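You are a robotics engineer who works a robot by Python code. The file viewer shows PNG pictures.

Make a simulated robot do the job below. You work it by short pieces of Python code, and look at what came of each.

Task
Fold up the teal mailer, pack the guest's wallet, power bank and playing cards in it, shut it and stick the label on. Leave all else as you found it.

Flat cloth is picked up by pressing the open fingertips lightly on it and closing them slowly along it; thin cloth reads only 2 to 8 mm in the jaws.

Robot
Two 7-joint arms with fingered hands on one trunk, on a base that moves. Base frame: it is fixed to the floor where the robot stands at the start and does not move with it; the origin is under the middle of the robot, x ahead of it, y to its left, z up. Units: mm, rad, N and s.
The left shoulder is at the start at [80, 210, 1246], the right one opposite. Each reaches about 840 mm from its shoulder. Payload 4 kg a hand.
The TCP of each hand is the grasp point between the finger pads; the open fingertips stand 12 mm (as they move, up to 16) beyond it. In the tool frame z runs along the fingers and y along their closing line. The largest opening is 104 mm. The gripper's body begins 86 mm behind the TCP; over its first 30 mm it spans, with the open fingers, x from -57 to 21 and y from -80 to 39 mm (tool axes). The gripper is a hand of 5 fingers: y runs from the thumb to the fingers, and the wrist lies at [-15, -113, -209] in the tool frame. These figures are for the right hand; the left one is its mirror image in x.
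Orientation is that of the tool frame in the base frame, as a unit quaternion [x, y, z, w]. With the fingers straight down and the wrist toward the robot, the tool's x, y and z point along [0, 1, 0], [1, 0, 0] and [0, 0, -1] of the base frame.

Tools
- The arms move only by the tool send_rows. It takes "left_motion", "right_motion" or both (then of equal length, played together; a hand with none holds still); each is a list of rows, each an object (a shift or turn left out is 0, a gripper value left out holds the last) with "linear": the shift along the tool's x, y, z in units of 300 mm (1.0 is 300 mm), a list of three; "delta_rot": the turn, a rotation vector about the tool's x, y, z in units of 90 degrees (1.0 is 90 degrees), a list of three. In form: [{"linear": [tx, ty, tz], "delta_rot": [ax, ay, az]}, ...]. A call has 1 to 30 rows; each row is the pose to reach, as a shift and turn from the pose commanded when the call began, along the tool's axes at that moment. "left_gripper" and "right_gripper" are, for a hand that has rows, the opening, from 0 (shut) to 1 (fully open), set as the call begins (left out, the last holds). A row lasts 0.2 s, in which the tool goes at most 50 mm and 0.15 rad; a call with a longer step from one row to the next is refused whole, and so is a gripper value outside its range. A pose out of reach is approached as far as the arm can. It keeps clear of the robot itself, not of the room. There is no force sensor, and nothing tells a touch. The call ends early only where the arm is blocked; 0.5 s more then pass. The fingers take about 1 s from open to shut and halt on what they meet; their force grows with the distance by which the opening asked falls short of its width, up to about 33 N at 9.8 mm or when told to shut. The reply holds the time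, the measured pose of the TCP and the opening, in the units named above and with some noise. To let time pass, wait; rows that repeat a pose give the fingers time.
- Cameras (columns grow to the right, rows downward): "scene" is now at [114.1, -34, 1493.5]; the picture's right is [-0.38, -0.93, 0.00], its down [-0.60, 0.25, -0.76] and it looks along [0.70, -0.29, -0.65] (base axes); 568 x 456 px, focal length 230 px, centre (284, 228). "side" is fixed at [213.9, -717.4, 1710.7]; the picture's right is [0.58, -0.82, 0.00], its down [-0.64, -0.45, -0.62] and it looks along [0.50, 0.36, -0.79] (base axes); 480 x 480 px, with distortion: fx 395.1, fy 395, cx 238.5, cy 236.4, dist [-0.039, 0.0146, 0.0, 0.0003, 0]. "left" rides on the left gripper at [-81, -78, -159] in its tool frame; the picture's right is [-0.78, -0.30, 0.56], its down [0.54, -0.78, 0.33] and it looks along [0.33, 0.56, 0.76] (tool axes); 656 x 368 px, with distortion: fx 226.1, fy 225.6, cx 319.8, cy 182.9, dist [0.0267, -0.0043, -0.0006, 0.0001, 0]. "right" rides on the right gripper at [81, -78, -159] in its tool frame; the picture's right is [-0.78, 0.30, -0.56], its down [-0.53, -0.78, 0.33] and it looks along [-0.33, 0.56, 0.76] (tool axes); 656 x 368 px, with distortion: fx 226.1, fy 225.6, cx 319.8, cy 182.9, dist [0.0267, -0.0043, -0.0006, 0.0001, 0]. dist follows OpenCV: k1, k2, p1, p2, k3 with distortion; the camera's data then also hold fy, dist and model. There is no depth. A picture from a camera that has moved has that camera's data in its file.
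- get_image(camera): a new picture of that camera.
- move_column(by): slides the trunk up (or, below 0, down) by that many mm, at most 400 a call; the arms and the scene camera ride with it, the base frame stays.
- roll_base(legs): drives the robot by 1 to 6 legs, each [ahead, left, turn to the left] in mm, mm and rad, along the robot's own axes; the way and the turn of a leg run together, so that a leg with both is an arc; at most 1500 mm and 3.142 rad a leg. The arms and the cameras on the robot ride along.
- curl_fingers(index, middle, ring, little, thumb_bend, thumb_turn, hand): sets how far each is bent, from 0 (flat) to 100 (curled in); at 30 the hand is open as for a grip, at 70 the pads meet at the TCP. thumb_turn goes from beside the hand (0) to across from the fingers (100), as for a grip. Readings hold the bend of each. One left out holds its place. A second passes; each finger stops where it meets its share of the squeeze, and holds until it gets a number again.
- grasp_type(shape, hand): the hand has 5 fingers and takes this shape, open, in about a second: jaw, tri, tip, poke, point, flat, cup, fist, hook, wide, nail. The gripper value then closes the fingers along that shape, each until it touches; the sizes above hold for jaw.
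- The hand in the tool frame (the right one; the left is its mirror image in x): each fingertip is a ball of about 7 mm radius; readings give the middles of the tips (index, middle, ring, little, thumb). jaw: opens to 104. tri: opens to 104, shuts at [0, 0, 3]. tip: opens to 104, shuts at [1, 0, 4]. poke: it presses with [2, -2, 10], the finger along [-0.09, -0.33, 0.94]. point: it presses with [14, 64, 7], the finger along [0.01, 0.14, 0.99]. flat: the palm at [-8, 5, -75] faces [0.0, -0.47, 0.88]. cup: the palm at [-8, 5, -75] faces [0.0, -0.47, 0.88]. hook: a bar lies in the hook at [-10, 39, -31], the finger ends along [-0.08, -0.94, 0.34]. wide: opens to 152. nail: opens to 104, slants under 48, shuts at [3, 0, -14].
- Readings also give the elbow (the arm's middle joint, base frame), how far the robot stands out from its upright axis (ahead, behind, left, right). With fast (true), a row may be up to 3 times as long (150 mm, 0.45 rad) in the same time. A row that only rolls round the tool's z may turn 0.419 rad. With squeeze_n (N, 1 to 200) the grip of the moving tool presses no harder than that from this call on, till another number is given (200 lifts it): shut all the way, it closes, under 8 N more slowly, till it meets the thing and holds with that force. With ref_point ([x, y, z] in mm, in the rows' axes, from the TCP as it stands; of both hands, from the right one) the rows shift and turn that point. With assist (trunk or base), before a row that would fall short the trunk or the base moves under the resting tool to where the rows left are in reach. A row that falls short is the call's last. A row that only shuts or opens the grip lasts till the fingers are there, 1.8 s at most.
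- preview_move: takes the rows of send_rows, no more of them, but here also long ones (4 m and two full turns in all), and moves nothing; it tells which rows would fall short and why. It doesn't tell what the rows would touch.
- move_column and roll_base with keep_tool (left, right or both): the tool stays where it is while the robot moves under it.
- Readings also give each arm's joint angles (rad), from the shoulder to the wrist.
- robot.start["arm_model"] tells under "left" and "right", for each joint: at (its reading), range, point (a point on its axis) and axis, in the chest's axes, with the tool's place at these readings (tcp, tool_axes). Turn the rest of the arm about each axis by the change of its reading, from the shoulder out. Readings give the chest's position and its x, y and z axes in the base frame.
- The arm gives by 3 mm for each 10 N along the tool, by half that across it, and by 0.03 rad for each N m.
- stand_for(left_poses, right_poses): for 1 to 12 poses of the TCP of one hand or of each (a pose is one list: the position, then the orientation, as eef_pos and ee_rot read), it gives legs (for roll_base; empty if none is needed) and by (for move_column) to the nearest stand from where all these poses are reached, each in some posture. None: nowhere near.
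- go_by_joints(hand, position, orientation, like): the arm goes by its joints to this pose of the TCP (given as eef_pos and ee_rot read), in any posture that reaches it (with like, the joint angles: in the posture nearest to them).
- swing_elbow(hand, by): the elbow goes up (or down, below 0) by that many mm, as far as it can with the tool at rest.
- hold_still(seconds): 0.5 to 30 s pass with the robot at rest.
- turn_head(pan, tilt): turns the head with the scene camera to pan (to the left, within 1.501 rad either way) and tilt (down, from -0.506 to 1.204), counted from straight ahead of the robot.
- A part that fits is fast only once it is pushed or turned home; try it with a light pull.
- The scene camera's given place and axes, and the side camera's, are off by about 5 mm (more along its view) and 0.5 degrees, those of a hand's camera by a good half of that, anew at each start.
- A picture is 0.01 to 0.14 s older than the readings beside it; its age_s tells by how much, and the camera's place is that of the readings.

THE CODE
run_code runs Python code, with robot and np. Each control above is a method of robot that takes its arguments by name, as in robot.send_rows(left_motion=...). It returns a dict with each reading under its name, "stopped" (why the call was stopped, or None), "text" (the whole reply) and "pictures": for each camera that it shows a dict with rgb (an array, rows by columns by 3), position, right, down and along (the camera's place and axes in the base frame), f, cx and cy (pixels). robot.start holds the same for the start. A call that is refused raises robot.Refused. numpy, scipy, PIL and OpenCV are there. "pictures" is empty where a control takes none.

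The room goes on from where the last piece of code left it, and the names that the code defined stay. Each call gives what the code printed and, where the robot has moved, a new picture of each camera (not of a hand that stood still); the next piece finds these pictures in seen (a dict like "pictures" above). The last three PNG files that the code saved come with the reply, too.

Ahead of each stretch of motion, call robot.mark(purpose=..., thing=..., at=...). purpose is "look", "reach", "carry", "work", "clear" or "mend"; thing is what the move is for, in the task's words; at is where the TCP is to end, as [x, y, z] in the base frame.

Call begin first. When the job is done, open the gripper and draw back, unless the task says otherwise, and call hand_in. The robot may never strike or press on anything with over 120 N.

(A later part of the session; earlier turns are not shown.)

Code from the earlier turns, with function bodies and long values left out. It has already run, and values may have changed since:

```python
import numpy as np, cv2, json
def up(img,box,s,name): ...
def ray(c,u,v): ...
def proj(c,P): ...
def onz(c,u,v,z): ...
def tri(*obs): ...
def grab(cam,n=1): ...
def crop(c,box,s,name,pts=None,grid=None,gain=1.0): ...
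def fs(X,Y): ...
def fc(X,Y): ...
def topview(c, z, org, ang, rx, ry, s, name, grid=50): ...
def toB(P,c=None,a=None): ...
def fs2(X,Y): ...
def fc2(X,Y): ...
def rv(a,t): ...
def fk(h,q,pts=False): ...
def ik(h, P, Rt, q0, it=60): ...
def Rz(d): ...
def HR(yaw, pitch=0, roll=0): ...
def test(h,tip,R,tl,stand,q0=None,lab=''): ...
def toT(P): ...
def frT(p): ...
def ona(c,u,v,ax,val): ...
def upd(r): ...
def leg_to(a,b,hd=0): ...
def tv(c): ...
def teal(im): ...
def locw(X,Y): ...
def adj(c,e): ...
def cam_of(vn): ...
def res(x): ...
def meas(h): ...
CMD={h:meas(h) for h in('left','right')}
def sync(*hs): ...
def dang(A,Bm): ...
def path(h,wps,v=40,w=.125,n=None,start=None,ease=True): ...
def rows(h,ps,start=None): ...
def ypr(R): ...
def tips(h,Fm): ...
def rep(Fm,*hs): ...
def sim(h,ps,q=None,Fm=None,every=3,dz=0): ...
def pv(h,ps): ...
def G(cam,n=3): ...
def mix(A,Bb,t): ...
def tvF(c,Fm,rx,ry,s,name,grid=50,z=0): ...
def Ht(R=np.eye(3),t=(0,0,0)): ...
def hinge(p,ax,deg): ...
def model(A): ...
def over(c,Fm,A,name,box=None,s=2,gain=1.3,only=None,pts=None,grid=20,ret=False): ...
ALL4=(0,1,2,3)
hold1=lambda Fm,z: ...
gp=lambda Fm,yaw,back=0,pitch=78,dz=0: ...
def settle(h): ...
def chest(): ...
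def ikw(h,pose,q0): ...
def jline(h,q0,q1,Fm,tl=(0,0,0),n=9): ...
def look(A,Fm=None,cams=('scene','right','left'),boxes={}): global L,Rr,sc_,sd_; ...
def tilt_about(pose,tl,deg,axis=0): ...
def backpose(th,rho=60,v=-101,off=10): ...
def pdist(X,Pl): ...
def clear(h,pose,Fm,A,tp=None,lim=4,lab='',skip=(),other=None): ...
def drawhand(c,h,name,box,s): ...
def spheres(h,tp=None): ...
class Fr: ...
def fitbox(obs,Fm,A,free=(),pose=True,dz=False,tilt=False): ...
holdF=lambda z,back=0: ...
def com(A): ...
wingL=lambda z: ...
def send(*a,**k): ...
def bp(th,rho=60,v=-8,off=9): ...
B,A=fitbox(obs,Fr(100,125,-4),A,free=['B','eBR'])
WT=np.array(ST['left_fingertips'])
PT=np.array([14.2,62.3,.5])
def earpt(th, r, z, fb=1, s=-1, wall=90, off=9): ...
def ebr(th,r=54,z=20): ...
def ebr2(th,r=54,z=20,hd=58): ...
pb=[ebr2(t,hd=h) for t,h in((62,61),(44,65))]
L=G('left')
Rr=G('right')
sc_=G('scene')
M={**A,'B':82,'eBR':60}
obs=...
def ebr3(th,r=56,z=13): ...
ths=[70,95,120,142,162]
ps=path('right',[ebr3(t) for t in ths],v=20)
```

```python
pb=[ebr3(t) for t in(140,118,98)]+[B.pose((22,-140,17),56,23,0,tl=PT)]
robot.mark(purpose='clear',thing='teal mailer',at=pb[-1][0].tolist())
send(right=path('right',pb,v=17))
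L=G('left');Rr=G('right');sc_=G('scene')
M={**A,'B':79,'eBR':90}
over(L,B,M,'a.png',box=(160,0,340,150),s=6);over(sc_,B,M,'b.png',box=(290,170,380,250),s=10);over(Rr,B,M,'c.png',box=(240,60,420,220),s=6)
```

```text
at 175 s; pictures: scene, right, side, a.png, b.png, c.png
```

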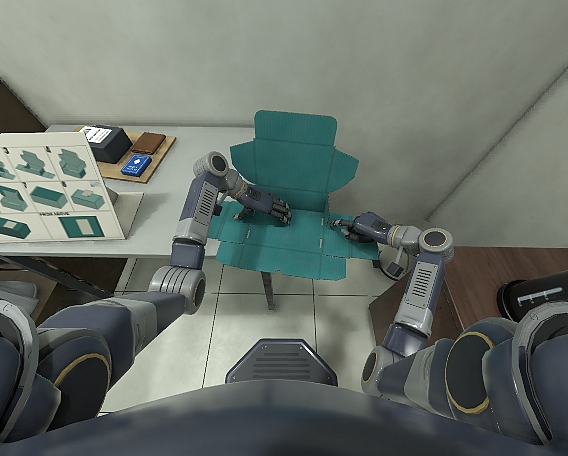

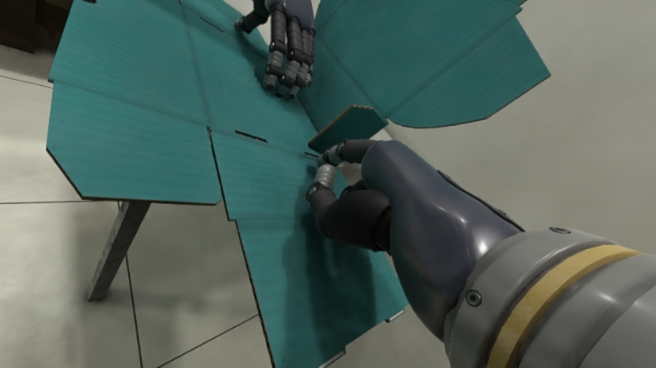

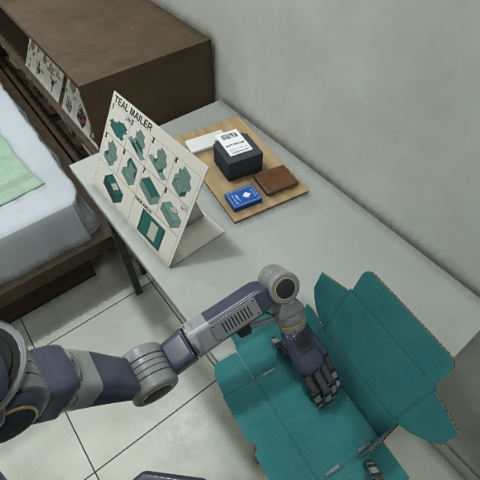

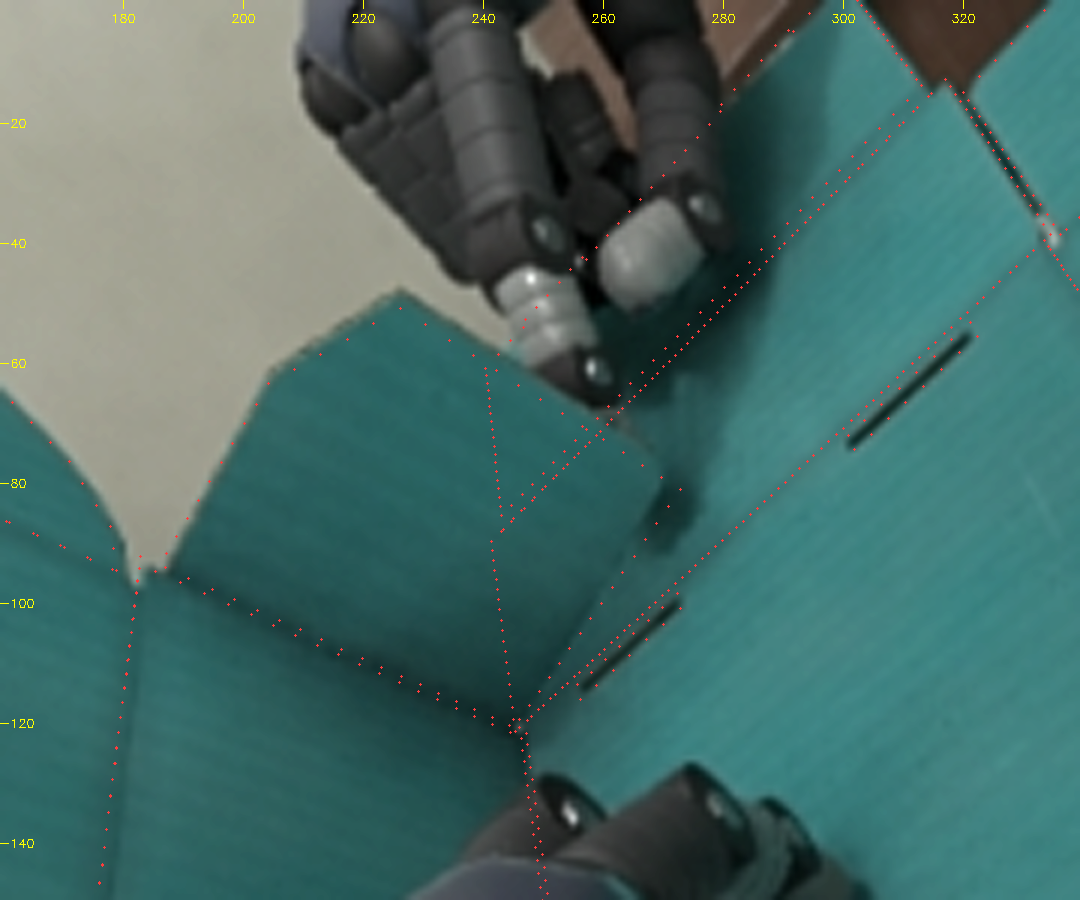

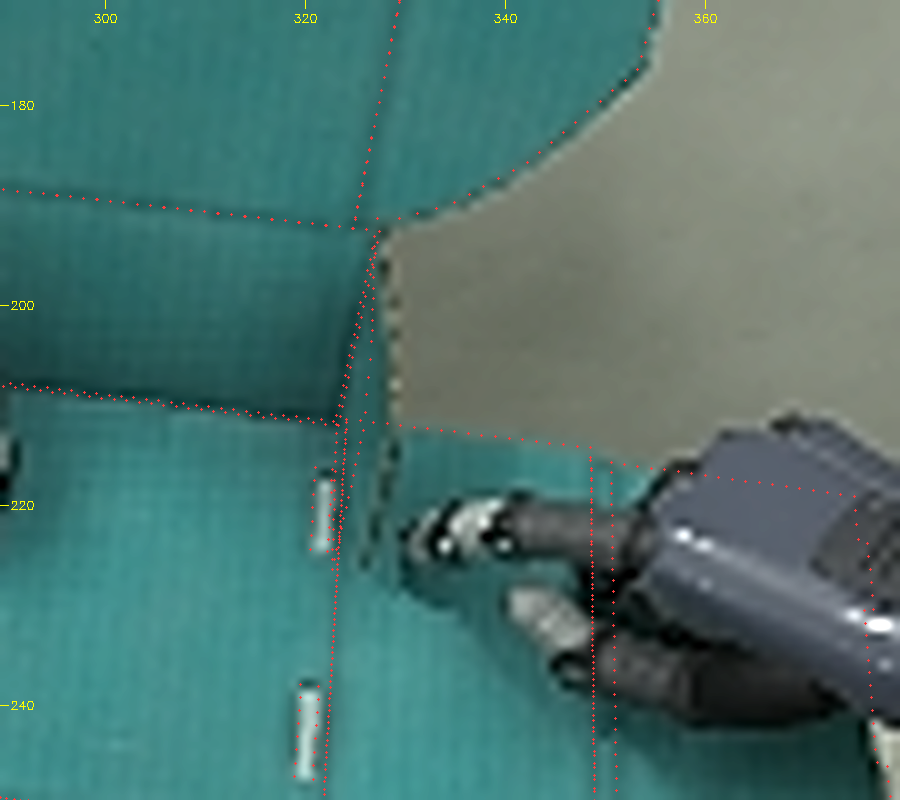

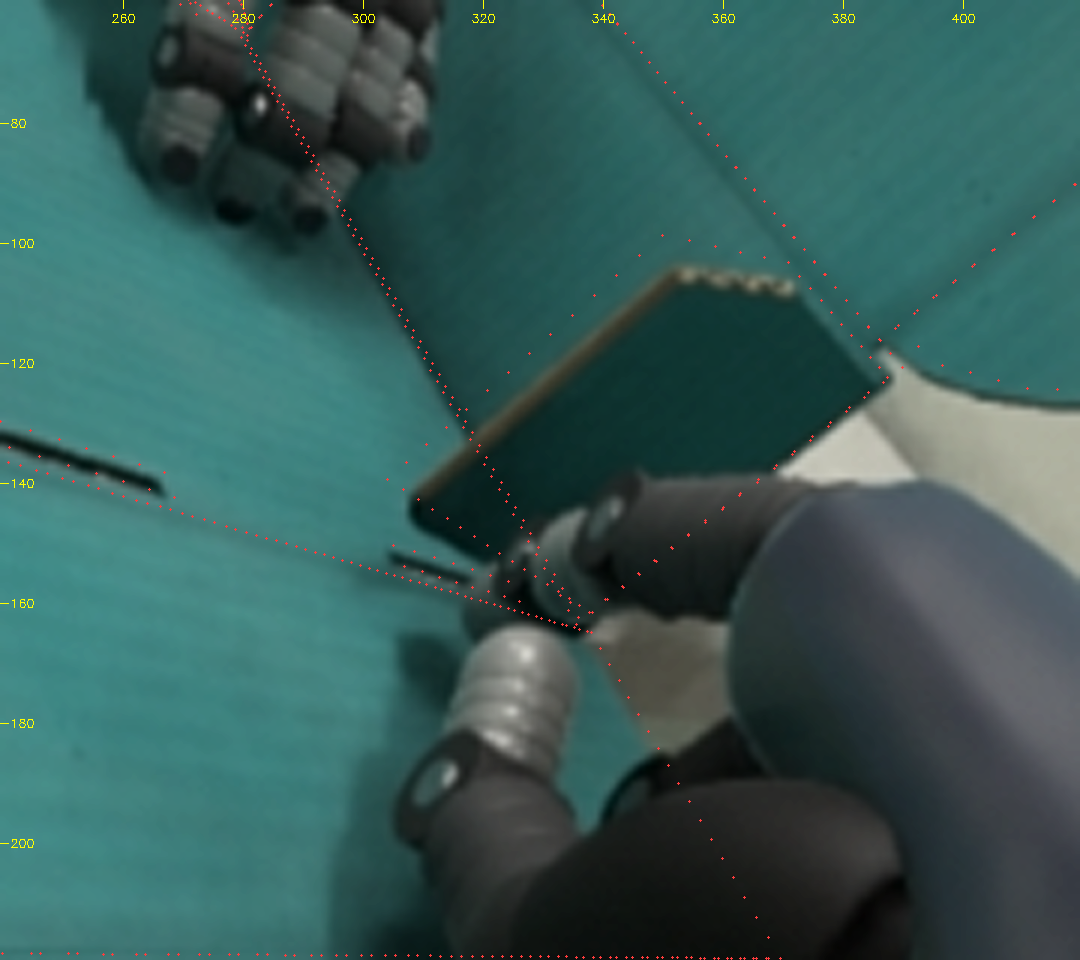

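```python
A.update(B=79,eBR=83)
def fpt(th,r,v,off=9):
    t=np.radians(th);return np.array([-76.5-r*np.cos(t)-off*np.sin(t),v,-1.5+r*np.sin(t)-off*np.cos(t)])
def fw(th):
    return B.pose(fpt(th,np.interp(th,[-10,40,90],[62,62,60]),-50,np.interp(th,[-10,0,40],[19,18,9])),np.interp(th,[0,146],[38,42]),np.interp(th,[0,40,100,146],[54,52,40,27]),0,tl=PT)
a1=B.pose((-70,-150,34),50,32,0,tl=PT);a2=B.pose((-165,-85,24),42,46,0,tl=PT);a3=B.pose((-172,-66,-12),39,53,0,tl=PT)
ths=[-8,5,20,40,60,80,100,120,135,146]
fps=[fw(t) for t in ths]
ps=path('right',[a1,a2,a3]+fps,v=35)
sim('right',ps,every=2)
for i,p in enumerate(path('right',[a1,a2,a3,fps[0]],v=20)): clear('right',p,B,A,lim=7,lab='a%d'%i)
for t,p in zip(ths,fps): clear('right',p,B,{**A,'F':max(t,0)},lim=7,lab=str(t),other=(CMD['left'],WT))
```

```text
0 err 0 0.00 [0.46, 0.04, 0.09, 1.66, 1.05, -1.45, -1.36] el [-316.  -74.   80.] wr [ -62. -224.  138.]
2 err 0 0.00 [0.53, -0.23, 0.16, 1.83, 1.22, -1.45, -1.49] el [-385.  -32.   93.] wr [-150. -218.  122.]
4 err 0 0.00 [0.59, -0.54, 0.15, 1.89, 1.43, -1.35, -1.74] el [-451.   18.  134.] wr [-227. -177.   89.]
6 err 0 0.00 [0.67, -0.77, 0.06, 1.8, 1.64, -1.3, -2.09] el [-485.   58.  178.] wr [-283. -119.   42.]
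8 err 0 0.00 [0.75, -0.67, -0.06, 1.46, 1.79, -1.32, -2.39] el [-459.   58.  159.] wr [-280.  -82.  -39.]
10 err 0 0.00 [0.75, -0.72, -0.12, 1.62, 1.75, -1.23, -2.28] el [-468.   64.  169.] wr [-263.  -76.   -1.]
12 err 0 0.00 [0.67, -0.68, -0.21, 1.93, 1.43, -1.01, -1.84] el [-473.   44.  160.] wr [-212.  -87.   87.]
14 err 0 0.00 [0.64, -0.43, -0.37, 1.99, 0.91, -0.97, -1.25] el [-428.   -0.  116.] wr [-143.  -91.  140.]
15 err 0 0.00 [0.65, -0.38, -0.41, 1.98, 0.82, -0.98, -1.15] el [-416.   -9.  108.] wr [-129.  -90.  146.]
a0 {}
a1 {}
a2 {}
a3 {}
a4 {}
a5 {}
a6 {}
a7 {}
a8 {}
a9 {}
a10 {}
a11 {}
a12 {}
a13 {}
a14 {}
a15 {'idxD:F': 6}
a16 {'idxP:F': 1, 'idxD:F': 2}
-8 {'idxP:F': 1, 'idxD:F': 2}
5 {'idxP:F': 0, 'idxD:F': -3}
20 {'idxP:F': 4, 'idxD:F': 0}
40 {'idxD:F': 1}
60 {'idxD:F': 1}
80 {'idxD:F': 1}
100 {'idxD:F': 1}
120 {'idxD:F': 1}
135 {'idxD:F': 2}
146 {'idxD:F': 2}
at 175 s; pictures: none, as the robot has not moved
```

```python
def fw(th):
    return B.pose(fpt(th,np.interp(th,[-10,40,90],[65,63,60]),-50,np.interp(th,[-5,0,15,40],[21,19,13,9])),np.interp(th,[0,60,146],[54,58,50]),np.interp(th,[0,40,100,146],[56,54,42,27]),0,tl=PT)
a1=B.pose((-70,-135,32),60,32,0,tl=PT);a2=B.pose((-158,-85,22),57,48,0,tl=PT);a3=B.pose((-166,-68,-14),54,55,0,tl=PT)
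ths=[-6,5,20,40,60,80,100,120,135,146]
fps=[fw(t) for t in ths]
ps=path('right',[a1,a2,a3]+fps,v=35)
sim('right',ps,every=2)
for i,p in enumerate(path('right',[a1,a2,a3,fps[0]],v=20)): clear('right',p,B,A,lim=7,lab='a%d'%i)
for t,p in zip(ths,fps): clear('right',p,B,{**A,'F':max(t,0)},lim=7,lab=str(t),other=(CMD['left'],WT))
r=robot.preview_move(right_motion=rows('right',ps));print(r['text']);print([k for k in r])
```

```text
0 err 0 0.00 [0.46, 0.06, 0.08, 1.64, 1.06, -1.48, -1.38] el [-311.  -76.   80.] wr [ -57. -226.  138.]
2 err 0 0.00 [0.52, -0.14, 0.14, 1.74, 1.23, -1.58, -1.54] el [-363.  -46.   87.] wr [-124. -226.  115.]
4 err 0 0.00 [0.56, -0.43, 0.14, 1.75, 1.46, -1.53, -1.81] el [-429.   -2.  116.] wr [-200. -190.   65.]
6 err 0 0.00 [0.6, -0.51, 0.06, 1.5, 1.65, -1.5, -2.15] el [-444.   13.  128.] wr [-236. -147.  -19.]
8 err 0 0.00 [0.62, -0.45, -0.06, 1.4, 1.7, -1.43, -2.2] el [-431.    5.  119.] wr [-212. -127.  -38.]
10 err 0 0.00 [0.56, -0.43, -0.07, 1.7, 1.55, -1.36, -1.86] el [-431.   -5.  116.] wr [-172. -142.   47.]
12 err 0 0.00 [0.51, -0.33, -0.16, 1.88, 1.22, -1.16, -1.46] el [-413.  -26.  103.] wr [-131. -130.  118.]
14 err 0 0.00 [0.47, -0.24, -0.23, 1.91, 0.94, -1.11, -1.18] el [-391.  -43.   94.] wr [-104. -115.  146.]
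a0 {}
a1 {}
a2 {}
a3 {}
a4 {}
a5 {}
a6 {}
a7 {}
a8 {'midP:eFR': 5, 'midD:eFR': 5, 'ringP:eFR': 4, 'ringD:eFR': 5}
a9 {'ringP:eFR': 1, 'ringD:eFR': 1}
a10 {'idxD:F': 7, 'ringP:eFR': 6, 'ringD:eFR': 7, 'litP:eFR': 0, 'litD:eFR': 0}
a11 {'idxD:F': 3}
a12 {}
a13 {'idxP:F': 5, 'idxD:F': 5, 'litP:eFR': 3, 'palm:eFR': 2}
a14 {'idxP:F': 1, 'idxD:F': 2, 'ringP:eFR': 7, 'litP:eFR': 5, 'palm:eFR': 4}
-6 {'idxP:F': 1, 'idxD:F': 2, 'ringP:eFR': 7, 'litP:eFR': 5, 'palm:eFR': 4}
5 {'idxP:F': -4, 'idxD:F': -4, 'midP:F': 7, 'midP:eFR': 5, 'ringP:eFR': -2, 'litP:eFR': -6, 'palm:eFR': -7}
20 {'idxP:F': -2, 'idxD:F': -4, 'midP:F': 7, 'midP:eFR': 6, 'ringP:eFR': -5, 'litP:eFR': -10, 'palm:eFR': -11}
40 {'idxP:F': 1, 'idxD:F': -2, 'midP:eFR': 6, 'ringP:eFR': -5, 'litP:eFR': -10, 'palm:eFR': -14}
60 {'idxP:F': 5, 'idxD:F': 1, 'ringP:eFR': -3, 'litP:eFR': -11, 'litD:eFR': -1, 'palm:eFR': -12}
80 {'idxD:F': 1, 'ringP:eFR': 3, 'ringD:eFR': 6, 'litP:eFR': -6, 'litD:eFR': -3, 'palm:eFR': -2}
100 {'idxD:F': 1, 'ringP:eFR': 4, 'ringD:eFR': 4, 'litP:eFR': -2, 'litD:eFR': -1}
120 {'idxD:F': 1, 'ringP:eFR': 6, 'ringD:eFR': 6, 'litP:eFR': 5, 'litD:eFR': 5}
135 {'idxD:F': 2}
146 {'idxD:F': 2}
every row is in reach
right fingertips at the last pose, as now bent (base frame): [[444.0, -751.0, 883.0], [376.0, -812.0, 902.0], [378.0, -828.0, 905.0], [382.0, -840.0, 909.0], [406.0, -766.0, 892.0]]
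['stopped', 'text', 'every row is in reach', 'right fingertips at the last pose, as now bent (base frame)', 'pictures']
at 175 s; pictures: scene, side
```

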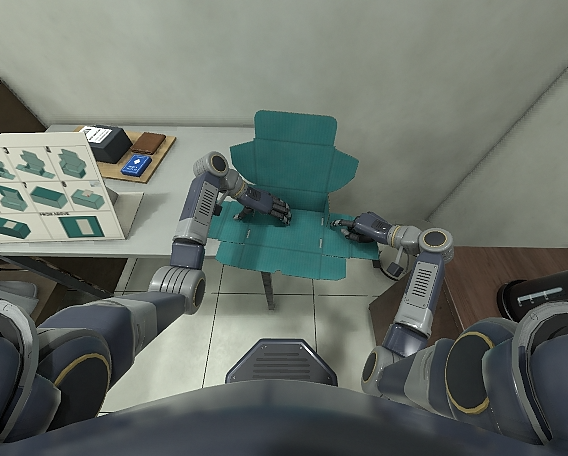

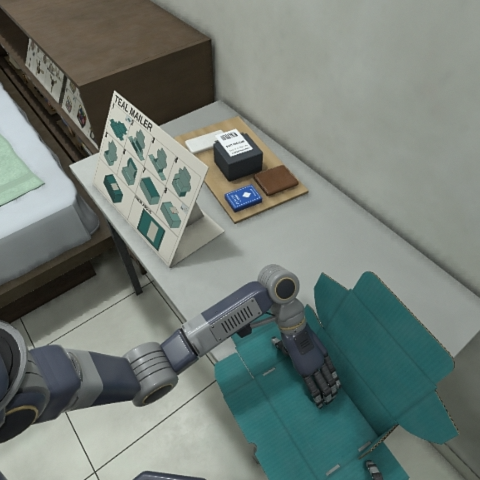

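```python
def fw(th):
    return B.pose(fpt(th,np.interp(th,[-10,40,90],[66,64,60]),-62,np.interp(th,[-5,0,15,40],[19,18,13,9])),np.interp(th,[0,60,100,146],[43,42,44,46]),np.interp(th,[0,40,100,146],[54,53,42,27]),np.interp(th,[0,60,120],[6,6,0]),tl=PT)
a1=B.pose((-70,-140,36),56,30,0,tl=PT);a2=B.pose((-160,-95,26),48,45,3,tl=PT);a3=B.pose((-168,-80,-14),43,53,6,tl=PT)
ths=[-6,5,20,40,60,80,100,120,135,146]
fps=[fw(t) for t in ths]
ps=path('right',[a1,a2,a3]+fps,v=35)
sim('right',ps,every=2)
for i,p in enumerate(path('right',[a1,a2,a3,fps[0]],v=20)): clear('right',p,B,A,lim=7,lab='a%d'%i)
for t,p in zip(ths,fps): clear('right',p,B,{**A,'F':max(t,0)},lim=7,lab=str(t),other=(CMD['left'],WT))
r=robot.preview_move(right_motion=rows('right',ps));print(r['text'])
```

```text
0 err 0 0.00 [0.45, 0.05, 0.08, 1.65, 1.04, -1.47, -1.36] el [-312.  -76.   80.] wr [ -57. -224.  141.]
2 err 0 0.00 [0.51, -0.17, 0.14, 1.81, 1.18, -1.53, -1.47] el [-368.  -43.   88.] wr [-130. -221.  131.]
4 err 0 0.00 [0.57, -0.48, 0.16, 1.87, 1.4, -1.45, -1.69] el [-439.    7.  124.] wr [-213. -188.   91.]
6 err 0 0.00 [0.65, -0.66, 0.09, 1.72, 1.61, -1.4, -2.0] el [-469.   42.  156.] wr [-267. -140.   28.]
8 err 0 0.00 [0.73, -0.57, -0.06, 1.4, 1.75, -1.35, -2.23] el [-445.   39.  139.] wr [-257. -103.  -48.]
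10 err 0 0.00 [0.72, -0.67, -0.08, 1.66, 1.71, -1.28, -2.07] el [-463.   51.  157.] wr [-249. -101.   11.]
12 err 0 0.00 [0.65, -0.56, -0.17, 1.9, 1.39, -1.09, -1.68] el [-452.   23.  136.] wr [-188. -114.   91.]
14 err 0 0.00 [0.59, -0.35, -0.27, 1.96, 0.99, -1.07, -1.27] el [-413.  -17.  105.] wr [-131. -116.  140.]
15 err 0 0.00 [0.58, -0.3, -0.29, 1.95, 0.91, -1.09, -1.19] el [-402.  -26.  100.] wr [-118. -115.  146.]
a0 {}
a1 {}
a2 {}
a3 {}
a4 {}
a5 {}
a6 {}
a7 {}
a8 {}
a9 {}
a10 {}
a11 {'idxD:F': 7}
a12 {'idxD:F': 5}
a13 {}
a14 {'idxD:F': 7}
a15 {'idxP:F': 1, 'idxD:F': 2}
-6 {'idxP:F': 1, 'idxD:F': 2}
5 {'idxP:F': 0, 'idxD:F': -2}
20 {'idxP:F': 4, 'idxD:F': -1}
40 {'idxD:F': 0}
60 {'idxD:F': 1}
80 {'idxD:F': 1}
100 {'idxD:F': 1}
120 {'idxD:F': 1}
135 {'idxD:F': 2}
146 {'idxD:F': 2}
every row is in reach
right fingertips at the last pose, as now bent (base frame): [[439.0, -762.0, 883.0], [367.0, -818.0, 902.0], [368.0, -834.0, 906.0], [371.0, -846.0, 909.0], [400.0, -774.0, 892.0]]
at 175 s; pictures: scene, side
```

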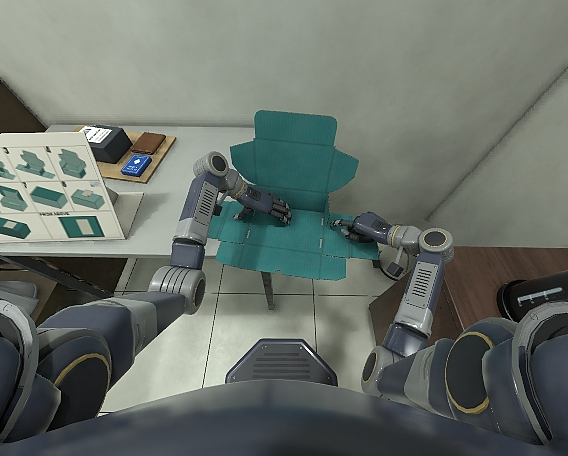

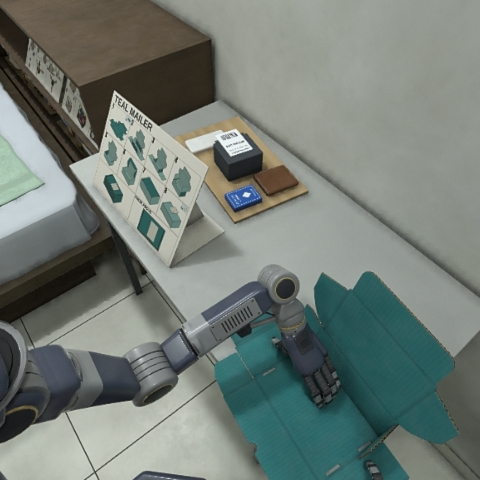

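```python
hold=B.pose((13,78,-15.5),-88,1.4,0)
rp=path('right',[a1,a2,a3,fps[0]],v=34)
lp=[CMD['left']]*(len(rp)-3)+path('left',[hold],n=3,ease=False)
robot.mark(purpose='reach',thing='teal mailer',at=fps[0][0].tolist())
send(right=rp,left=lp)
rep(B)
look(A,B,cams=('scene','right'))
```

```text
left tcp [12.9 79.1 -7.9] ypr [-88.3   1.1   0.6] dev [-0.1  1.1  7.6] 0.012 w 151.8 [15.0, 16.0, 13.0, 0.0, 0.0, 100.0] 
   tips [[8.7, -2.9, 7.6], [25.4, -3.4, 8.0], [42.4, -2.3, 11.1], [60.7, 3.9, 30.5], [10.1, 163.4, 6.3]] 
   q [0.007, 0.661, -0.133, 1.07, 0.754, -1.686, -1.475] elbow [-143.5  349.   131.7]
right tcp [-163.9  -93.2  -79.5] ypr [43.  53.9  6. ] dev [-2.9  0.5 -0.9] 0.002 w 96.1 [29.0, 100.0, 100.0, 100.0, 99.0, 87.0] 
   tips [[-142.8, -61.9, -27.0], [-192.6, -136.8, -53.4], [-185.8, -152.1, -53.7], [-179.9, -163.9, -52.3], [-175.6, -86.0, -36.9]] 
   q [0.37, -0.562, 0.007, 1.391, 2.005, -1.166, -2.3] elbow [-474.   -16.7  139. ]
at 178 s; pictures: scene, right, side, a.png, b.png
```

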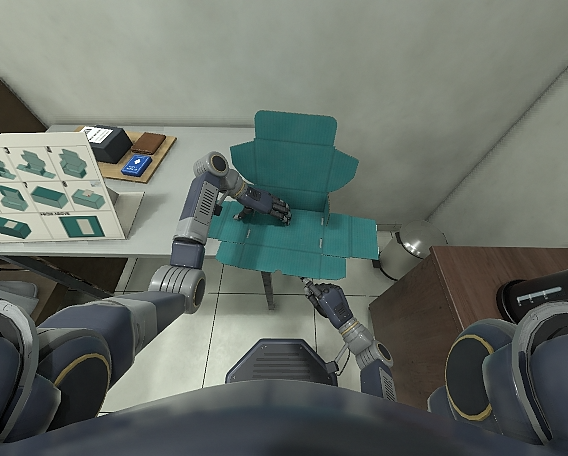

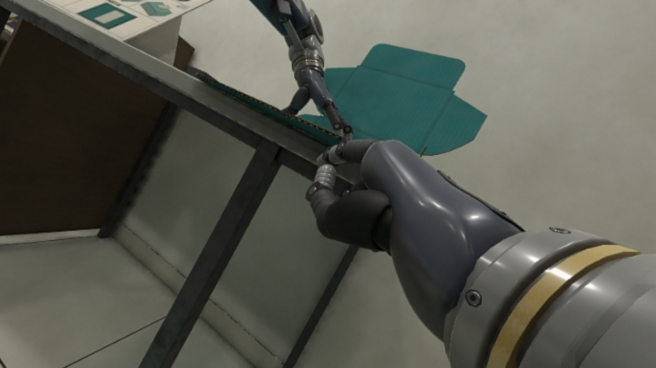

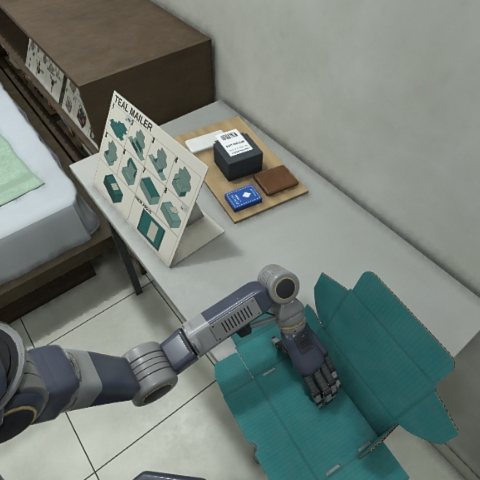

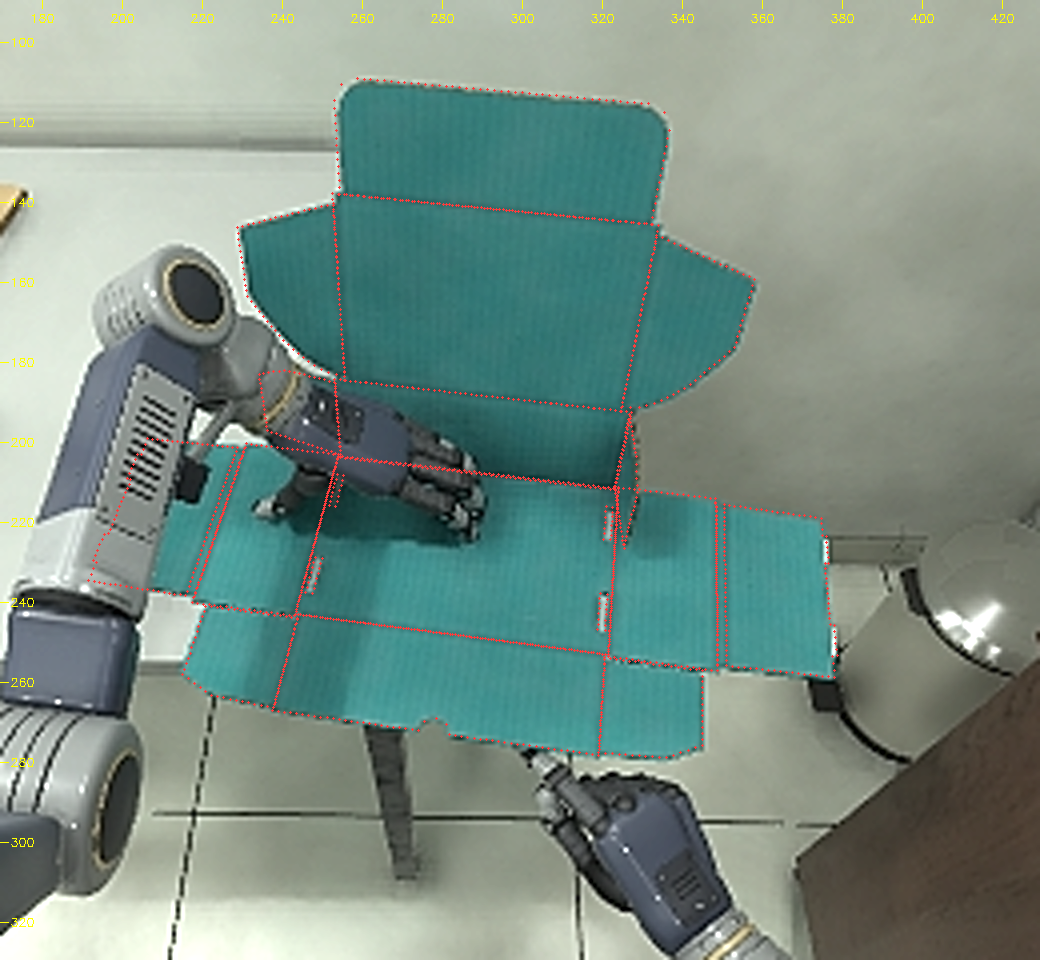

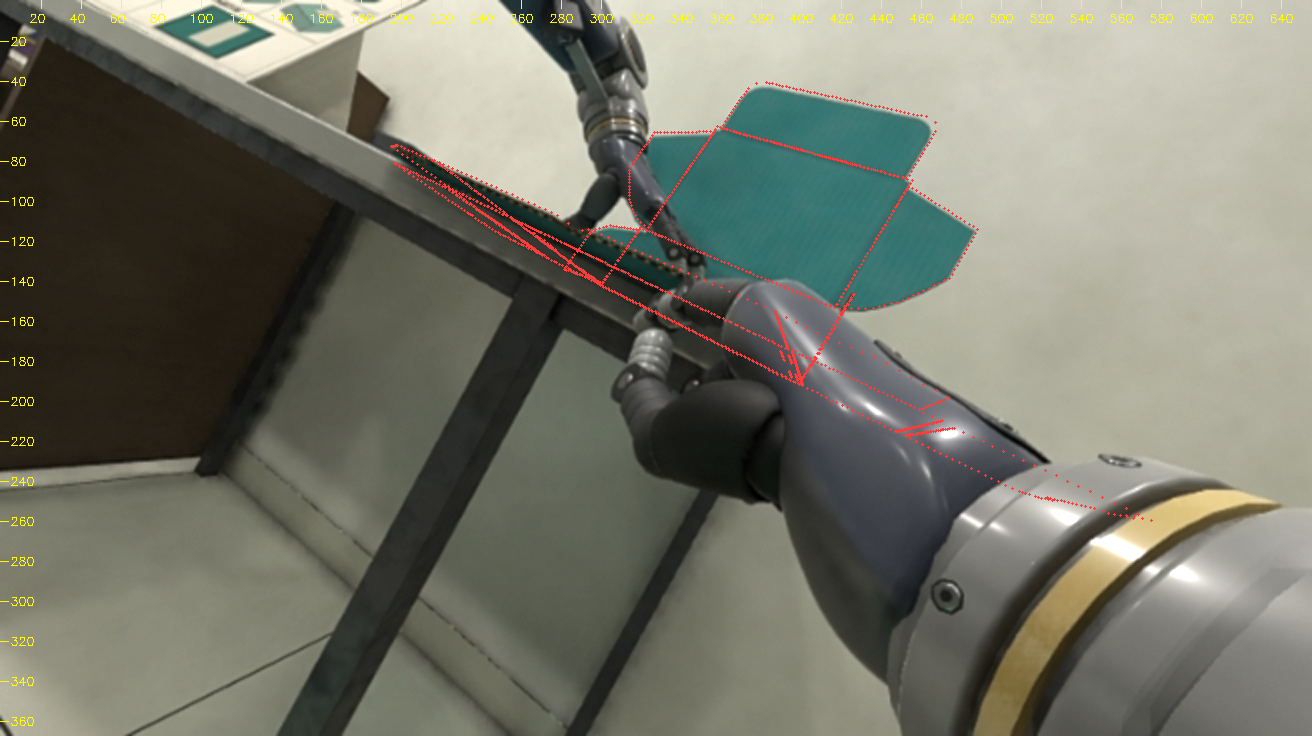

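```python
robot.mark(purpose='work',thing='teal mailer',at=fps[-1][0].tolist())
send(right=path('right',fps[1:6],v=14))
rep(B)
look({**A,'F':80},B,cams=('scene','right','left'))
```

```text
left tcp [14.3 78.5 -7.6] ypr [-87.7   1.6   0.6] dev [1.3 0.5 7.9] 0.013 w 151.7 [15.0, 16.0, 13.0, 0.0, 0.0, 100.0] 
   tips [[11.0, -3.4, 8.5], [30.8, -3.0, 7.7], [44.6, -2.4, 12.1], [62.8, 4.1, 31.5], [10.7, 162.9, 5.9]] 
   q [0.009, 0.66, -0.129, 1.075, 0.756, -1.681, -1.468] elbow [-143.9  347.5  130.4]
right tcp [-123.3 -100.4   12.6] ypr [43.6 45.6  4.1] dev [-2.9 -0.4  0.9] 0.011 w 0.0 [29.0, 100.0, 100.0, 100.0, 99.0, 87.0] 
   tips [[-99.8, -62.0, 58.2], [-148.7, -141.0, 46.1], [-141.4, -156.1, 47.1], [-135.1, -167.5, 49.5], [-131.8, -88.3, 54.8]] 
   q [0.216, -0.609, 0.045, 1.878, 1.679, -0.887, -1.784] elbow [-492.4  -42.6  147. ]
at 180 s; pictures: scene, right, side, a.png, b.png, c.png
```

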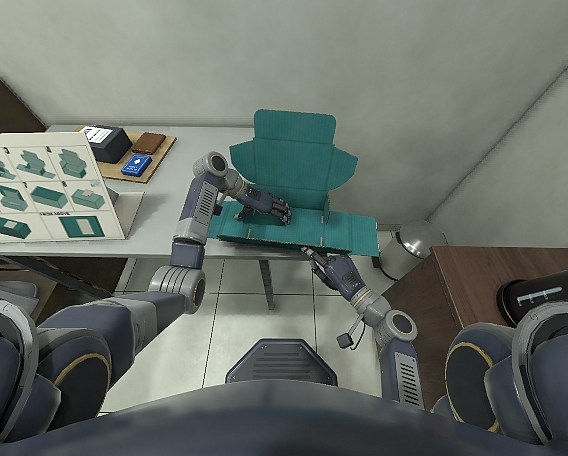

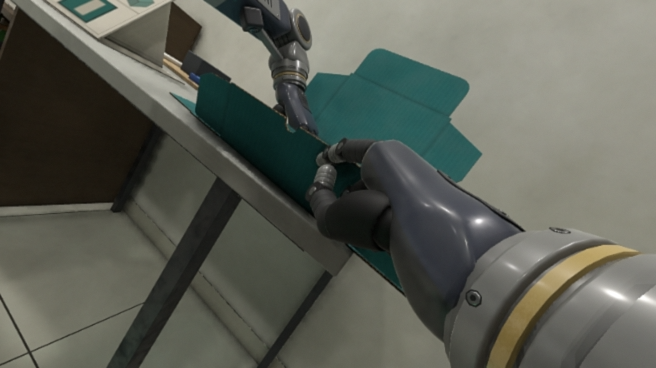

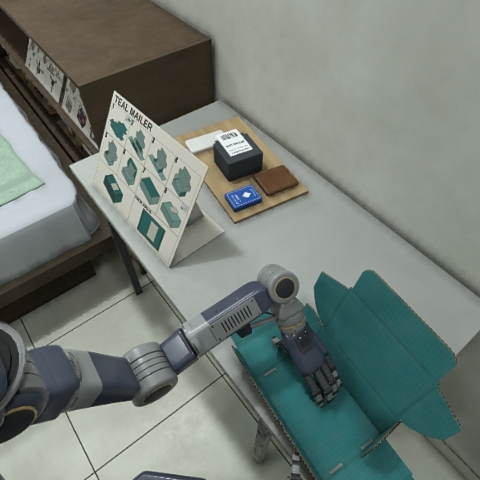

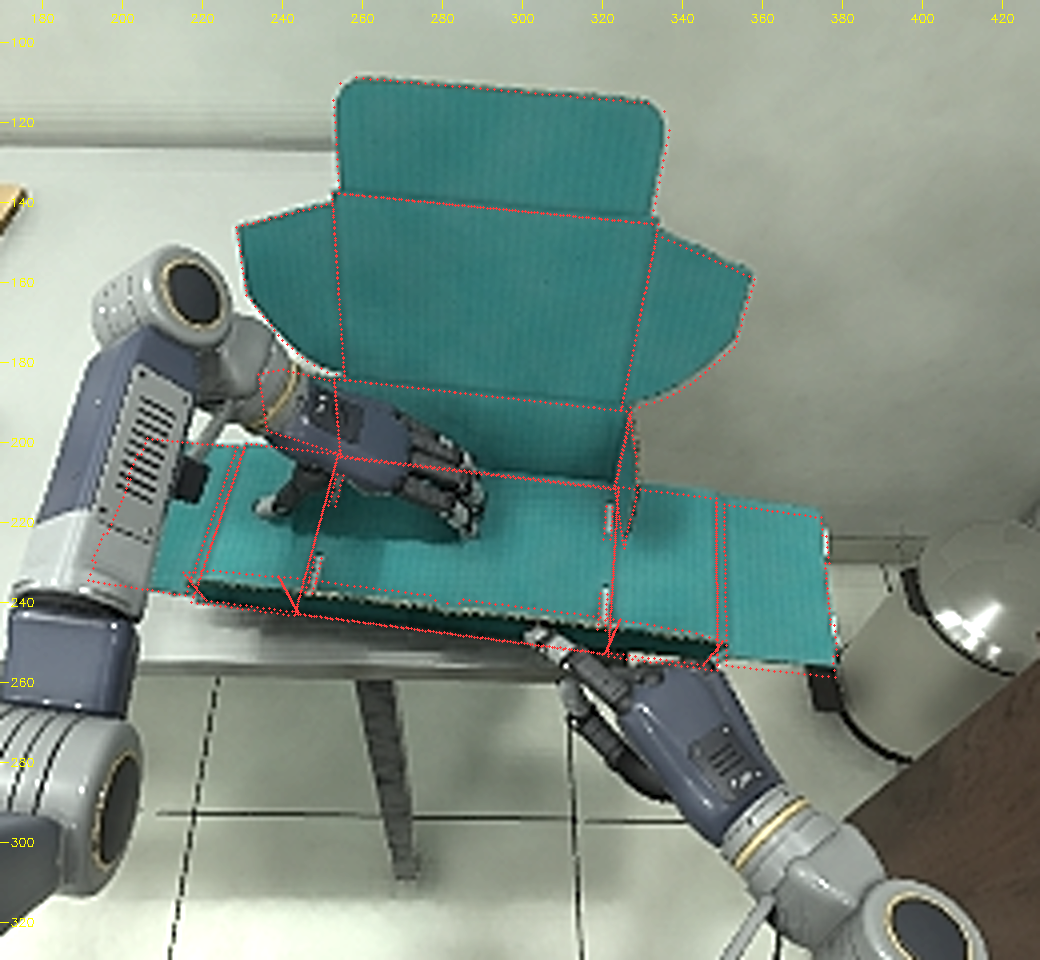

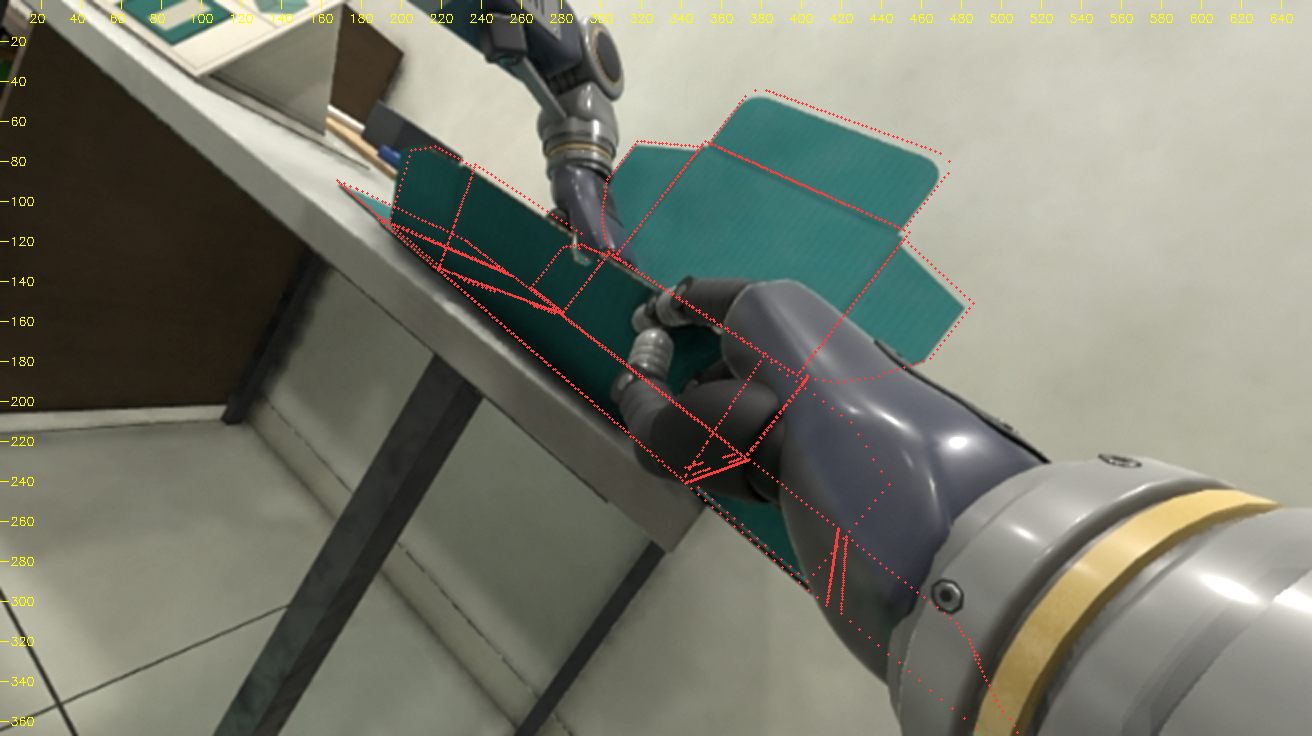

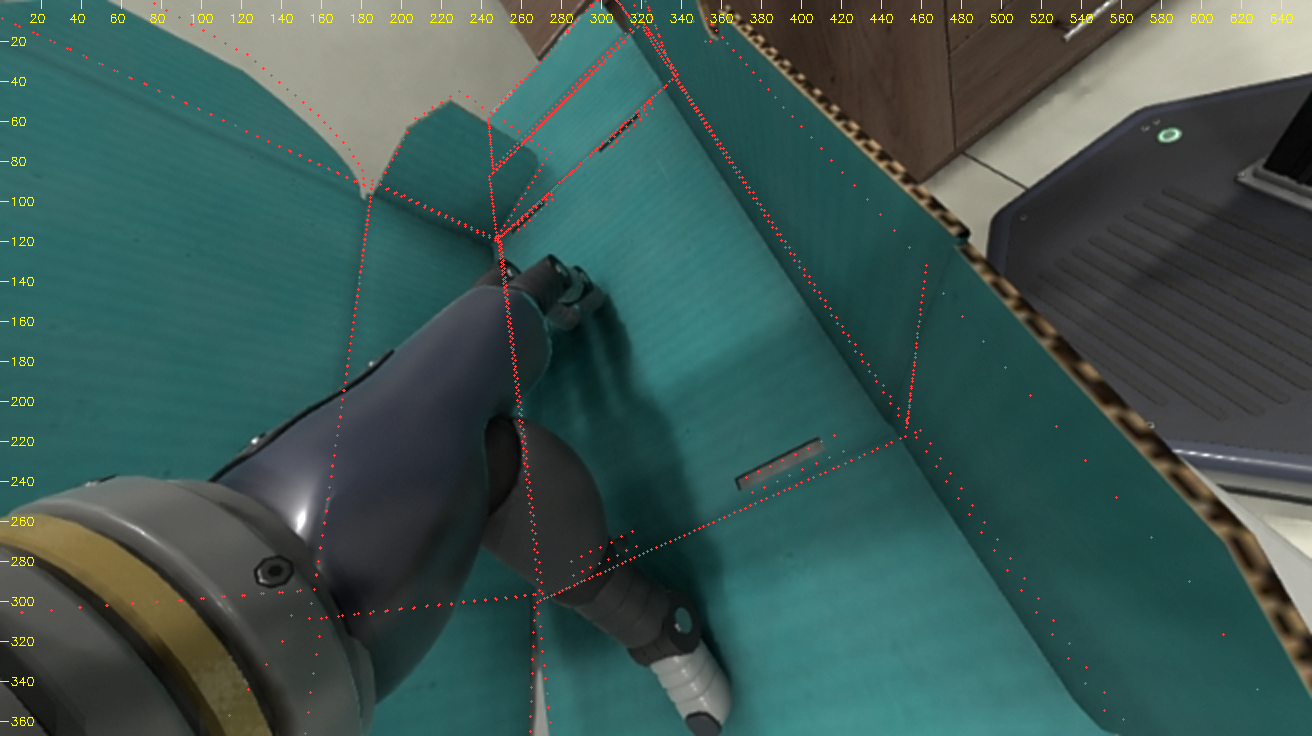

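```python
obs=[(L,(308.5,66),'slotR-1',ALL4),(L,(389,231),'slotL-1',ALL4),(sc_,(321.8,219.3),'slotR1',ALL4),(sc_,(320.5,241),'slotR-1',ALL4),(sc_,(377.8,255.8),'iR',1),(sc_,(374.3,217),'iR',10),(sc_,(248.5,233),'slotL-1',ALL4),(L,(483,118),'F',7)]
B,A=fitbox(obs,B,{**A,'F':75},free=['F'])
fps=[fw(t) for t in (100,120,135,147)]
for t,p in zip((100,120,135,147),fps): clear('left',meas('left'),B,{**A,'F':t},lim=9,lab=str(t),skip=('base','oL'))
ps=path('right',fps,v=15)
send(right=ps+[ps[-1]]*2)
rep(B)
look({**A,'F':146},B,cams=('scene','right','left'))
```

```text
Fr(105.2,121.2,-6.5,z-0.0,rx0.1,ry0.0) {'F': 71.6} res [1.3, -0.1, 0.2, 1.3, 0.1, -0.8, 0.3, -0.6, 0.9, 0.1, 0.3, -0.4, 0.2, -0.7, -0.2, -0.6]
100 {'idxD:table': 3, 'midD:table': 3, 'thD:table': 0}
120 {'idxD:table': 3, 'midD:table': 3, 'thD:table': 0}
135 {'idxD:table': 3, 'midD:table': 3, 'thD:table': 0}
147 {'idxP:F': 3, 'idxD:F': 4, 'thM:eFL': 5, 'thD:eFL': 7, 'idxD:table': 3, 'midD:table': 3, 'thD:table': 0}
left tcp [ 9.4 79.4 -7.8] ypr [-88.5   1.1   0.6] dev [0.9 0.5 7.7] 0.012 w 152.0 [15.0, 16.0, 13.0, 0.0, 0.0, 100.0] 
   tips [[4.9, -2.6, 7.7], [21.7, -3.0, 7.4], [38.6, -2.1, 11.2], [56.9, 4.0, 30.6], [7.0, 163.7, 6.4]] 
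   q [0.007, 0.661, -0.131, 1.073, 0.754, -1.681, -1.471] elbow [-143.9  347.5  130.4]
right tcp [ -62.5 -112.    16.2] ypr [46.5 28.1 -0.2] dev [-2.9 -0.1  5.3] 0.022 w 0.0 [27.0, 100.0, 100.0, 100.0, 99.0, 87.0] 
   tips [[-33.8, -61.0, 47.4], [-79.1, -143.0, 62.9], [-70.6, -157.0, 66.6], [-63.1, -167.1, 70.7], [-65.4, -89.3, 54.6]] 
   q [0.052, -0.26, 0.133, 1.93, 0.998, -0.997, -1.124] elbow [-404.9  -72.2   93.3]
at 182 s; pictures: scene, right, side, a.png, b.png, c.png
```

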